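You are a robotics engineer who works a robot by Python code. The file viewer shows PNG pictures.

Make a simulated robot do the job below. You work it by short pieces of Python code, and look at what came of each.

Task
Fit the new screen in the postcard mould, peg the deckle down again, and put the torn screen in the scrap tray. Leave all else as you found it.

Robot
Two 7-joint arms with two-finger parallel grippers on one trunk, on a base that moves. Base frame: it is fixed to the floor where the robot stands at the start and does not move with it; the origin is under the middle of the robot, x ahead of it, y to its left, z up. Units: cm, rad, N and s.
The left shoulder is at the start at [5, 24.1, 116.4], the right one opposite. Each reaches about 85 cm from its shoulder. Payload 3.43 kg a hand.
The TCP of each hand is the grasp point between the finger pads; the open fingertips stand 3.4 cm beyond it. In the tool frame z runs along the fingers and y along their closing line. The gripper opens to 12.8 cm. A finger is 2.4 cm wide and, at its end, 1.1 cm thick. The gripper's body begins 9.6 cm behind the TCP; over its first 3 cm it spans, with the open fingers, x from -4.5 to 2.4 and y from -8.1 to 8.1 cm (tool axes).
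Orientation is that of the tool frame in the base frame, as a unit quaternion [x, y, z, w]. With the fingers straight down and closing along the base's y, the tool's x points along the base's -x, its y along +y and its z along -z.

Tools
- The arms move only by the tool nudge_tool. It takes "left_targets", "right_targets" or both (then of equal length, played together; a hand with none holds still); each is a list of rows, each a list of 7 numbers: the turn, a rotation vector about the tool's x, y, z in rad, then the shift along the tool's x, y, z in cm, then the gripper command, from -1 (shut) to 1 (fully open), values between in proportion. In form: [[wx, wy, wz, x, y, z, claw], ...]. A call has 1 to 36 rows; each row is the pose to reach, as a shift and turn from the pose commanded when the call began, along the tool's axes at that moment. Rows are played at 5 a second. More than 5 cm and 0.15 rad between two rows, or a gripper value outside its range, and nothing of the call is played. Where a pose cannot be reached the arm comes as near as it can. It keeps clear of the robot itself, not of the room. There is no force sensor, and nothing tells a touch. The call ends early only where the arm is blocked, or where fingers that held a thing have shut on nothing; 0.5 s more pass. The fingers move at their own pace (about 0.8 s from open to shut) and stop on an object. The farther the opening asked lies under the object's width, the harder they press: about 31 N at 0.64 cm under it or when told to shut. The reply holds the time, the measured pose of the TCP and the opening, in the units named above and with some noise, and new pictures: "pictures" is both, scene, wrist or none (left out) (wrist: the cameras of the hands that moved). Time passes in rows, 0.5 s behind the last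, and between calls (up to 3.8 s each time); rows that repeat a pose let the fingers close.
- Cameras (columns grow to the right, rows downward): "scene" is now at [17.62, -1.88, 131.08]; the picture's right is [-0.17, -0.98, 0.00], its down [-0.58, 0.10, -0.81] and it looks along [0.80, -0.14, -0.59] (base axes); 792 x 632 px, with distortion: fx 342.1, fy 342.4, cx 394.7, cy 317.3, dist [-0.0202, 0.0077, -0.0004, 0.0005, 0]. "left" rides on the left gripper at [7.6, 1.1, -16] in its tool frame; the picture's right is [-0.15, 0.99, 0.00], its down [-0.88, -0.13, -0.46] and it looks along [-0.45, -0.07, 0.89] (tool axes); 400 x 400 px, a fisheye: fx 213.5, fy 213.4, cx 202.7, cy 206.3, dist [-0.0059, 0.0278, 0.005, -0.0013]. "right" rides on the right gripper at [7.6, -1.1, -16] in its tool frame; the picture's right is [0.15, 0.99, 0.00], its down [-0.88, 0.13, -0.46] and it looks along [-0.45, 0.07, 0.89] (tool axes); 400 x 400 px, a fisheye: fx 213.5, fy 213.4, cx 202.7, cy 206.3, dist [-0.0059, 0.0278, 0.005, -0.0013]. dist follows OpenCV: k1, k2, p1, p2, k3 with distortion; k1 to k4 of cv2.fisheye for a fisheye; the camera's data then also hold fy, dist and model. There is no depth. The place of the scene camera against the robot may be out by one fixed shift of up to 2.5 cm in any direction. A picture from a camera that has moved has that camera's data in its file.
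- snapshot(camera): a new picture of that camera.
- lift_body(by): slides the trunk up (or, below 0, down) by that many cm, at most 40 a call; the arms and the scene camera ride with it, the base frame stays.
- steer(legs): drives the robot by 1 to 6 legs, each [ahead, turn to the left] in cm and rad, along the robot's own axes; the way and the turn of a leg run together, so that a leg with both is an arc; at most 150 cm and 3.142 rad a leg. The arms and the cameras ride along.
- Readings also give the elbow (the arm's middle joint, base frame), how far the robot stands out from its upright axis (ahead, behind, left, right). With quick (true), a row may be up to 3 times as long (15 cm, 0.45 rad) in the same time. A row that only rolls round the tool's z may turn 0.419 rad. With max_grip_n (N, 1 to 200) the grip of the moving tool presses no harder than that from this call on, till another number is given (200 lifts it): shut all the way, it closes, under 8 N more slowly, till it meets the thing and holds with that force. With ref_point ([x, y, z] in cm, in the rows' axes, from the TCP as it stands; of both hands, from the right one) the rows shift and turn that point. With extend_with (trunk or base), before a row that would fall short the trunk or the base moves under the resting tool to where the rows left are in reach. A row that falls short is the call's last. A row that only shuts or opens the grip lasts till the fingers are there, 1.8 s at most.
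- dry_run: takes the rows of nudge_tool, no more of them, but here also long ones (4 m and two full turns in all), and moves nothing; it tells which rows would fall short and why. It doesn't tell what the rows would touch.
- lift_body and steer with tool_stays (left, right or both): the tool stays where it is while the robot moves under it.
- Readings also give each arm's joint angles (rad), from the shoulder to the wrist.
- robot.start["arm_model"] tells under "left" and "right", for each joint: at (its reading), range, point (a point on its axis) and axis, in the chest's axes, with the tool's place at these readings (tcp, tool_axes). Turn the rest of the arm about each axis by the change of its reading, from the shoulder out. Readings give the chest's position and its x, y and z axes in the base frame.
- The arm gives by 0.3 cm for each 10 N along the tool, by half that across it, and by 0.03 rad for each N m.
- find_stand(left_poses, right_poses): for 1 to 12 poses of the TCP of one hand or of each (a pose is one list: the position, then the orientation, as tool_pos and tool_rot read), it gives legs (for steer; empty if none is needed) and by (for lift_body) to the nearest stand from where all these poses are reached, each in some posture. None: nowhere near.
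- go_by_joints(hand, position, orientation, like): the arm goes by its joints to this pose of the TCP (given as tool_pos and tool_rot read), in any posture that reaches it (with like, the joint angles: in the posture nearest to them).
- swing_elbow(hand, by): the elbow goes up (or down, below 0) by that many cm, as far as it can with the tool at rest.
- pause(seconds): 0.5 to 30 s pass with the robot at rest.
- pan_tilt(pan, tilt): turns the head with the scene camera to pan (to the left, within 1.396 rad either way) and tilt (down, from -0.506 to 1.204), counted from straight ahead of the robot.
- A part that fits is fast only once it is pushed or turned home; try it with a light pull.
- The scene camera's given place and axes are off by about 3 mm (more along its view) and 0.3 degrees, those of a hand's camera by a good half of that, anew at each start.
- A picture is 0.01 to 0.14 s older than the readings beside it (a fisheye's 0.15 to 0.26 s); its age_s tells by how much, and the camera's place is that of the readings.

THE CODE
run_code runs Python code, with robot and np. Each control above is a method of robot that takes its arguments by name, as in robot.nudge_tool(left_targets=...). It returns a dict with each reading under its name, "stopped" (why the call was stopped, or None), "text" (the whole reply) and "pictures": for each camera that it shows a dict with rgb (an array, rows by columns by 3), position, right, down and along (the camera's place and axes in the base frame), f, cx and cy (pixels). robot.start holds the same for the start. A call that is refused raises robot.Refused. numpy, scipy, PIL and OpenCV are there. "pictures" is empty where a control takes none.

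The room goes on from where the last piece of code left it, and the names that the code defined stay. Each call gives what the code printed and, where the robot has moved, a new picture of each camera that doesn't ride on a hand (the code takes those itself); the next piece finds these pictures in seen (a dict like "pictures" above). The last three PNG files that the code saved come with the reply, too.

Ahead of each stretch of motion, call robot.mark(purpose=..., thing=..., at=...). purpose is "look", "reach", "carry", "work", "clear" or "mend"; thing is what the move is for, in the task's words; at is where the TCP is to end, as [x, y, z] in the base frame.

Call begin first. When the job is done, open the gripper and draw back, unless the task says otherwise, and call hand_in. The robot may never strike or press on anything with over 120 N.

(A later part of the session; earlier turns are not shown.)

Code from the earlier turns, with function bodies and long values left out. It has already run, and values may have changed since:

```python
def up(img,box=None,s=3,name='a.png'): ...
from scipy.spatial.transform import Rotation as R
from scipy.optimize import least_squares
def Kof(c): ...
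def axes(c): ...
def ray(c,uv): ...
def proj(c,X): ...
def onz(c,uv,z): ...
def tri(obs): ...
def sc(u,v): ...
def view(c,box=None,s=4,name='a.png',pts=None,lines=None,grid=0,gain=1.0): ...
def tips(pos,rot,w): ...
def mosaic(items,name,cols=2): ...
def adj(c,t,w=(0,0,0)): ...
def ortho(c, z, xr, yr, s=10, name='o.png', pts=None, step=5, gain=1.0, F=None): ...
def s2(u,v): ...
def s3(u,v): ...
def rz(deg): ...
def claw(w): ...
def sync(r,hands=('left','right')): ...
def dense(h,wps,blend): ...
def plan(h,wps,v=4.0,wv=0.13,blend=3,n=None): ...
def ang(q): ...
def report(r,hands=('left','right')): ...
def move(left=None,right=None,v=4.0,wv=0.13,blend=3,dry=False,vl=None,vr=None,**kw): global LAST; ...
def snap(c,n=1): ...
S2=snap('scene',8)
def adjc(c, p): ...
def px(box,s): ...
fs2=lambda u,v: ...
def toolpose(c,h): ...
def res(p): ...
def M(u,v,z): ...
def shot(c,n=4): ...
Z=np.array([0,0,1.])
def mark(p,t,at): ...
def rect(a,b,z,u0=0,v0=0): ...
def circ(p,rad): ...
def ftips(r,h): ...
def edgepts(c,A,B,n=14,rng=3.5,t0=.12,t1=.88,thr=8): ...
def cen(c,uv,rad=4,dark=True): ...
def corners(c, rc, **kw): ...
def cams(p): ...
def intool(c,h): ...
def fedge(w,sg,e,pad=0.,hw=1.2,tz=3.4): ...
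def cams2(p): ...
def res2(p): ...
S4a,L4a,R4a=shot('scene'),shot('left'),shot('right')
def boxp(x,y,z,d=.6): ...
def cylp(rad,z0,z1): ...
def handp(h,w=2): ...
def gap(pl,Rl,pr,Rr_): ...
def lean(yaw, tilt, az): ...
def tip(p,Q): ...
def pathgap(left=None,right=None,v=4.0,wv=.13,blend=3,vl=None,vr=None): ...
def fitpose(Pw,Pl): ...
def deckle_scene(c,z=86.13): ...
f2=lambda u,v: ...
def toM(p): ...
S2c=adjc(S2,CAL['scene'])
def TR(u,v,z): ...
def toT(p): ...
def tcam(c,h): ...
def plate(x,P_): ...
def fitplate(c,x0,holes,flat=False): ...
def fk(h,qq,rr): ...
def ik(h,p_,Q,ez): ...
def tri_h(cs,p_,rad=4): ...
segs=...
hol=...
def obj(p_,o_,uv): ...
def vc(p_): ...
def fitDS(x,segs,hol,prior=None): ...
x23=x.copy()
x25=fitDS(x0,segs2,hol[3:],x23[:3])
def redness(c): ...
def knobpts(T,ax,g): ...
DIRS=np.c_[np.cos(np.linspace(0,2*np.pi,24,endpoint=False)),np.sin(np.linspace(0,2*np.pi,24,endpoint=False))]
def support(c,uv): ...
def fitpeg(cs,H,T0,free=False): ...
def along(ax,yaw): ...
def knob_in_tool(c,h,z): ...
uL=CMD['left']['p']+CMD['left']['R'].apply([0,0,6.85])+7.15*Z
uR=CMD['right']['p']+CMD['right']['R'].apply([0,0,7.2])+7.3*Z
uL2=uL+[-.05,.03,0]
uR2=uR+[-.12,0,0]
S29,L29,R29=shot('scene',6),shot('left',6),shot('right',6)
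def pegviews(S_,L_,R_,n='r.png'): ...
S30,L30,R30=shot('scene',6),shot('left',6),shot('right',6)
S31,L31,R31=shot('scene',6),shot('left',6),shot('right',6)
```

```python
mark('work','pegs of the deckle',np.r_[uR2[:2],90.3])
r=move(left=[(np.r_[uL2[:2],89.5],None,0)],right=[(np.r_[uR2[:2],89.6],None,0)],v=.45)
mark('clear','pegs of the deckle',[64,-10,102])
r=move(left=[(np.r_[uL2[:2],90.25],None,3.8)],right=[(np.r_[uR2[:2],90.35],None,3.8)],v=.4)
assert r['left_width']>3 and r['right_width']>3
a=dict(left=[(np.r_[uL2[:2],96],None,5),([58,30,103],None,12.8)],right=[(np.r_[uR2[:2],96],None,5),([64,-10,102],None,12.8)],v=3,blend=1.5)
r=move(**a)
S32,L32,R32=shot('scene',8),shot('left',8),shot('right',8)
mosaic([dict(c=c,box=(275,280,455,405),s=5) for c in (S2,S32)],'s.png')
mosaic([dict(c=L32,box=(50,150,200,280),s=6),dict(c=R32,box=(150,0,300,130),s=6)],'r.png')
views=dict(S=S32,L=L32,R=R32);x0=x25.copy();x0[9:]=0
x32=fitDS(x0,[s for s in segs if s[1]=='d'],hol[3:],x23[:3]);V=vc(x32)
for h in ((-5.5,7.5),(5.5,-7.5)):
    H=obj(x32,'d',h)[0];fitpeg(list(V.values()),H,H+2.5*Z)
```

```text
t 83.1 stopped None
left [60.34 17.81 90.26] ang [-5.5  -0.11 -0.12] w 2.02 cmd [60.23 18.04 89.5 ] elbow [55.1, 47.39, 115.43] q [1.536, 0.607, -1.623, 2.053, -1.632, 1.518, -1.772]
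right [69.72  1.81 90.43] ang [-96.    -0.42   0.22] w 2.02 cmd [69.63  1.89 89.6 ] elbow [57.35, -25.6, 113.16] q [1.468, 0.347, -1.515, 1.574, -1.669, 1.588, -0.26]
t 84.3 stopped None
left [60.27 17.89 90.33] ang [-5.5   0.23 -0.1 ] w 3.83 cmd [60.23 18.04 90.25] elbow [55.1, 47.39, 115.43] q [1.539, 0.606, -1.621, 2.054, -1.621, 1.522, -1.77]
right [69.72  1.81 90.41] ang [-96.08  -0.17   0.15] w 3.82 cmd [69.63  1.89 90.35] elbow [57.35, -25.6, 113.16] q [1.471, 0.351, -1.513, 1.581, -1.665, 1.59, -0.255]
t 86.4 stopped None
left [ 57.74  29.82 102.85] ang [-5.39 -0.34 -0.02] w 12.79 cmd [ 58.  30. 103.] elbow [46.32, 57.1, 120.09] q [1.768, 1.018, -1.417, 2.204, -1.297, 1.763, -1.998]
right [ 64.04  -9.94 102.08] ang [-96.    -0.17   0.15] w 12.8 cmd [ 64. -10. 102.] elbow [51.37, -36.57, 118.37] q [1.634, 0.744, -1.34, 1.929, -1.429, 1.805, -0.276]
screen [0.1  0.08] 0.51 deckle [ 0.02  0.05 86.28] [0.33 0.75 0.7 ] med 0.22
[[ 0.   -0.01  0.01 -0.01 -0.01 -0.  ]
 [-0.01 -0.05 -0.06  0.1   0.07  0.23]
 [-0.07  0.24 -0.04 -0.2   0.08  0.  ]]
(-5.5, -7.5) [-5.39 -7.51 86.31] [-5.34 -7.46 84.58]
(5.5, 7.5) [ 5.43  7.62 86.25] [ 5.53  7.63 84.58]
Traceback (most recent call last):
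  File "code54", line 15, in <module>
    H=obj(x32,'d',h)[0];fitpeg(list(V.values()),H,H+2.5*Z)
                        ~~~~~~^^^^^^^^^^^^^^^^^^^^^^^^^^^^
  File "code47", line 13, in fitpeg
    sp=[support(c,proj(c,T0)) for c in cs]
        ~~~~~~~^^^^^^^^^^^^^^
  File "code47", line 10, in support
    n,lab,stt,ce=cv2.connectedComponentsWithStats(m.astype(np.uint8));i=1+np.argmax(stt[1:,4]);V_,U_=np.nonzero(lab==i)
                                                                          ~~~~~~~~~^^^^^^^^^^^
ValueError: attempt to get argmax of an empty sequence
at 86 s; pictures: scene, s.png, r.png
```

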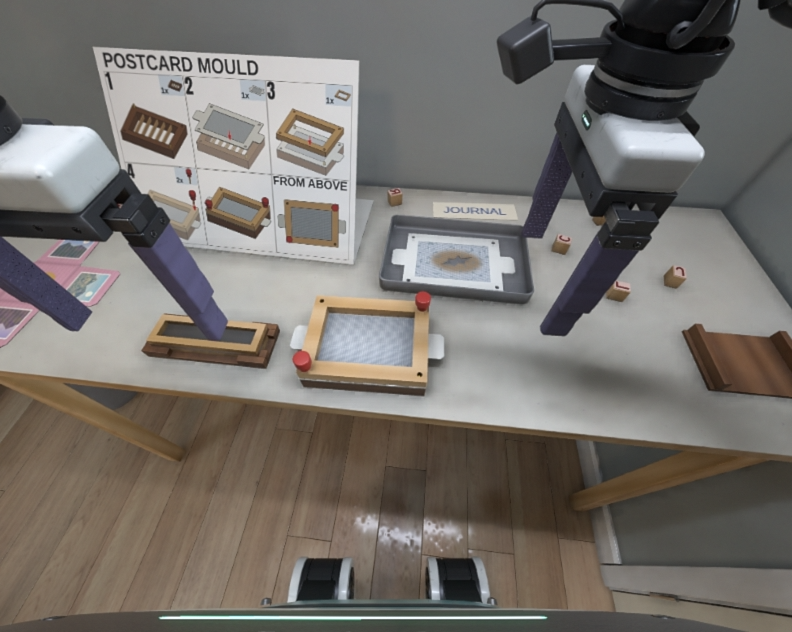

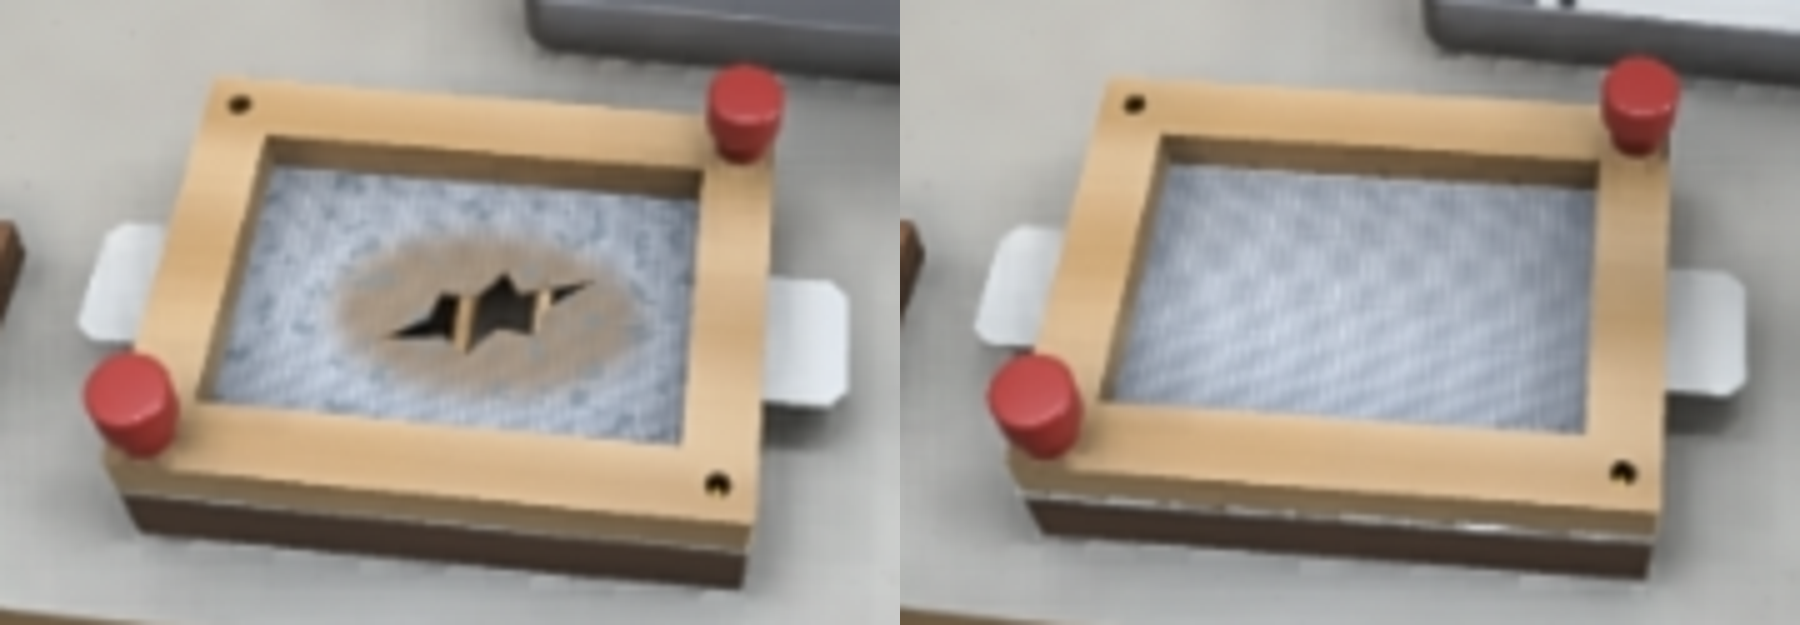

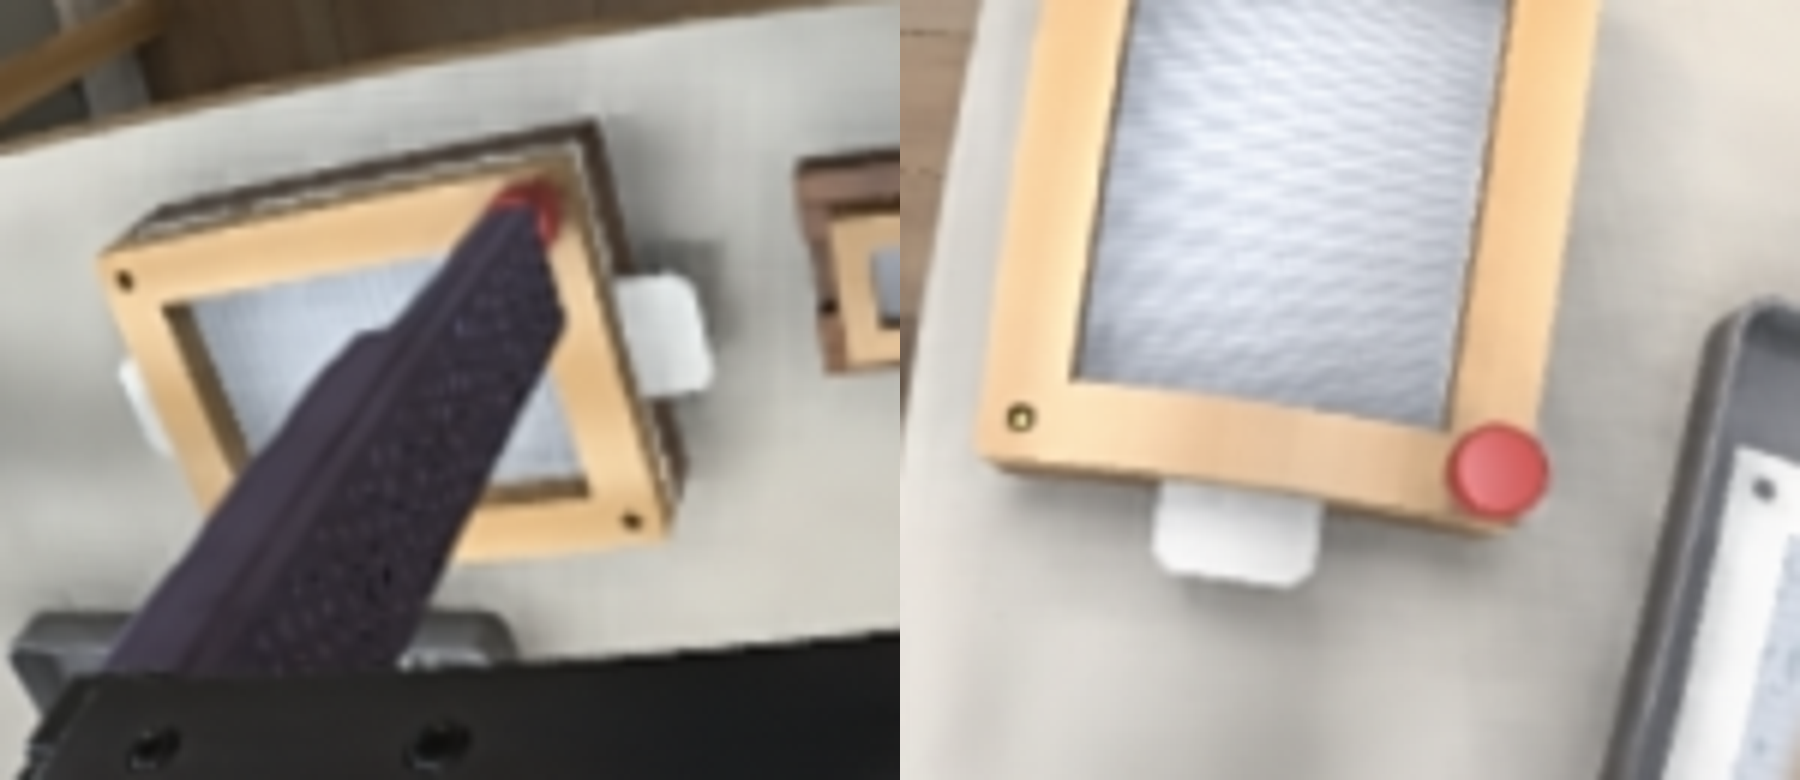

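```python
S33=shot('scene',8)
for c in (S2c,S33):
    IN=[(4.5,6.5),(4.5,-6.5),(-4.5,-6.5),(-4.5,6.5)]
    cs=corners(c,rect(4.5,6.5,86.13),rng=2.5);c_,y_,s_=fitpose([onz(c,u,86.13) for u in cs],IN)
    D=lambda u,v,z:np.r_[c_,0]+R.from_euler('z',y_,degrees=True).apply([u,v,z])
    hs=[]
    for h in ((-5.5,7.5),(5.5,-7.5)):
        sp=support(c,proj(c,D(*h,88.5)))
        hs.append(least_squares(lambda p_:(proj(c,knobpts(D(*h,p_[0]),Z,1.07))@DIRS.T).max(0)-sp,[88.5]).x[0])
    E=edgepts(c,D(-6.5,-7,81.7),D(-6.5,7,81.7),n=10,rng=2)
    print(c_,round(y_,2),'peg tops',np.round(hs,2),'base front u',np.median([R.from_euler('z',-y_,degrees=True).apply(onz(c,e[1],81.7)-np.r_[c_,0])[0] for e in E]).round(2))
H=obj(x32,'d',(5.5,-7.5))[0];fitpeg([V['S'],V['R']],H,H+2.5*Z)
mosaic([dict(c=c,box=(0,160,792,440),s=2) for c in (S2,S33)],'s.png',cols=1)
```

```text
[64.88  9.86] -6.79 peg tops [88.58 88.77] base front u -6.47
[65.01  9.87] -5.44 peg tops [88.57 88.68] base front u -6.49
top [ 5.51 -7.43 88.87] rel [-0.1  -0.05  2.7 ] lean 2.0 r 1.07 res 0.27
at 86 s; pictures: s.png
```

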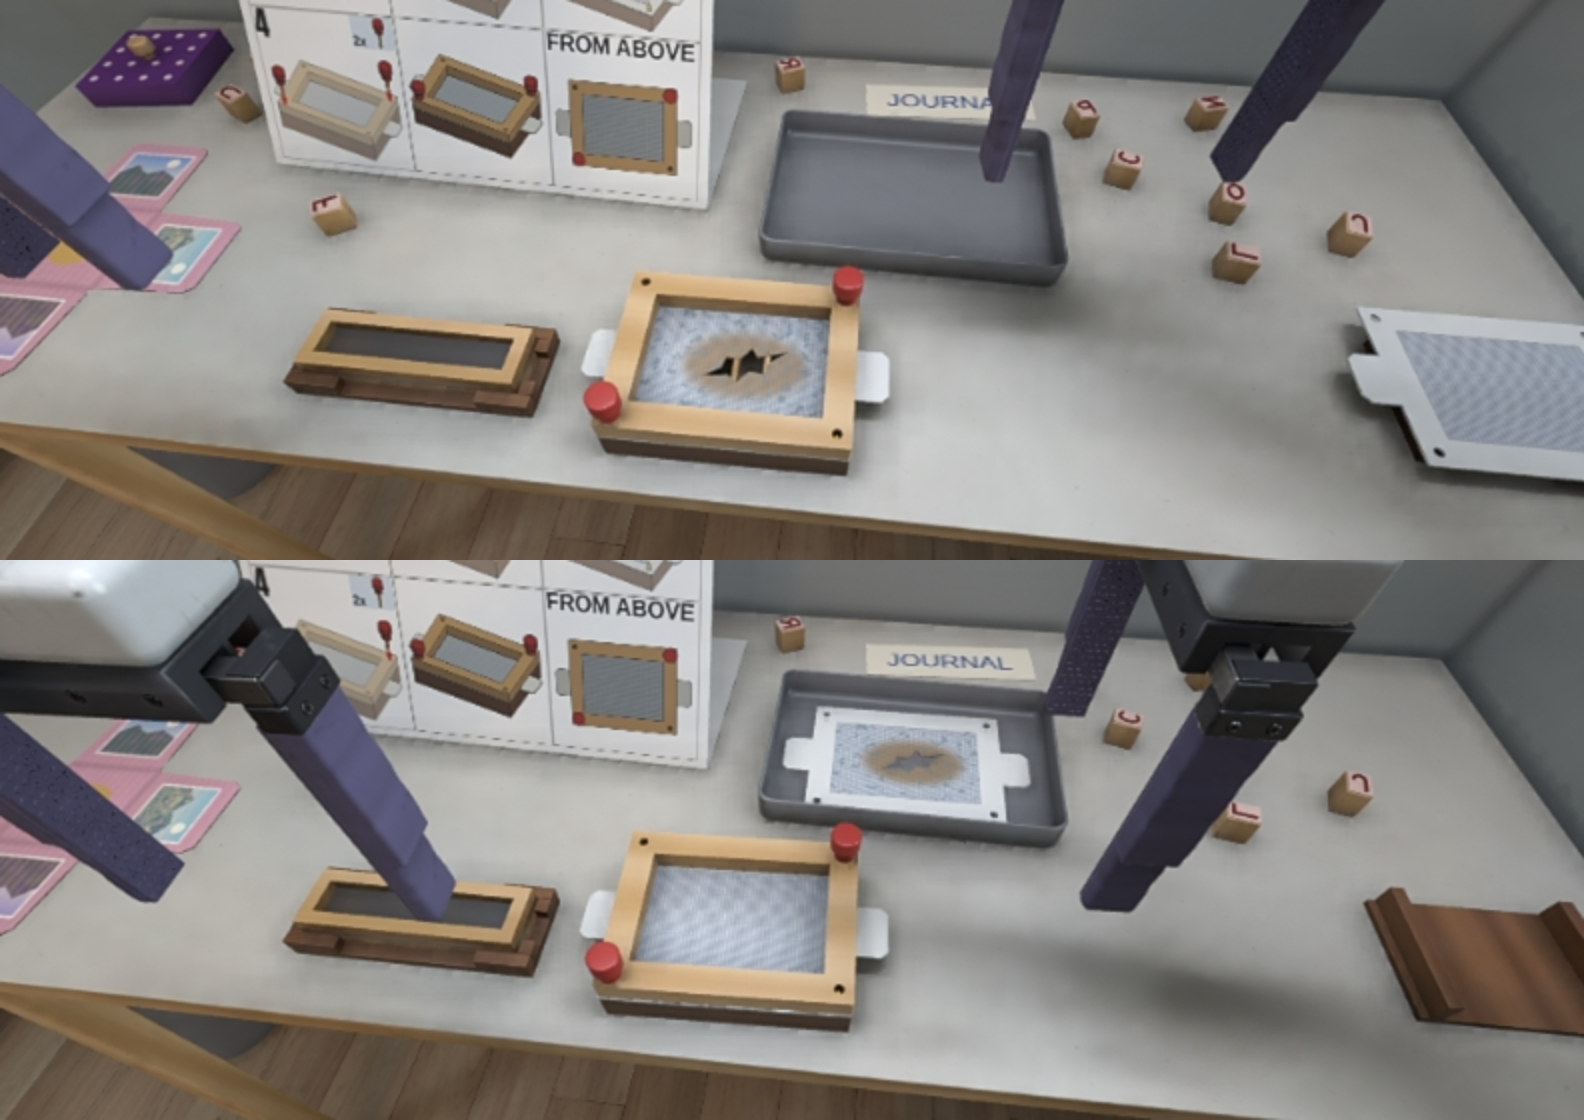

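Request:
hand_in()

```text
Handed in.
```

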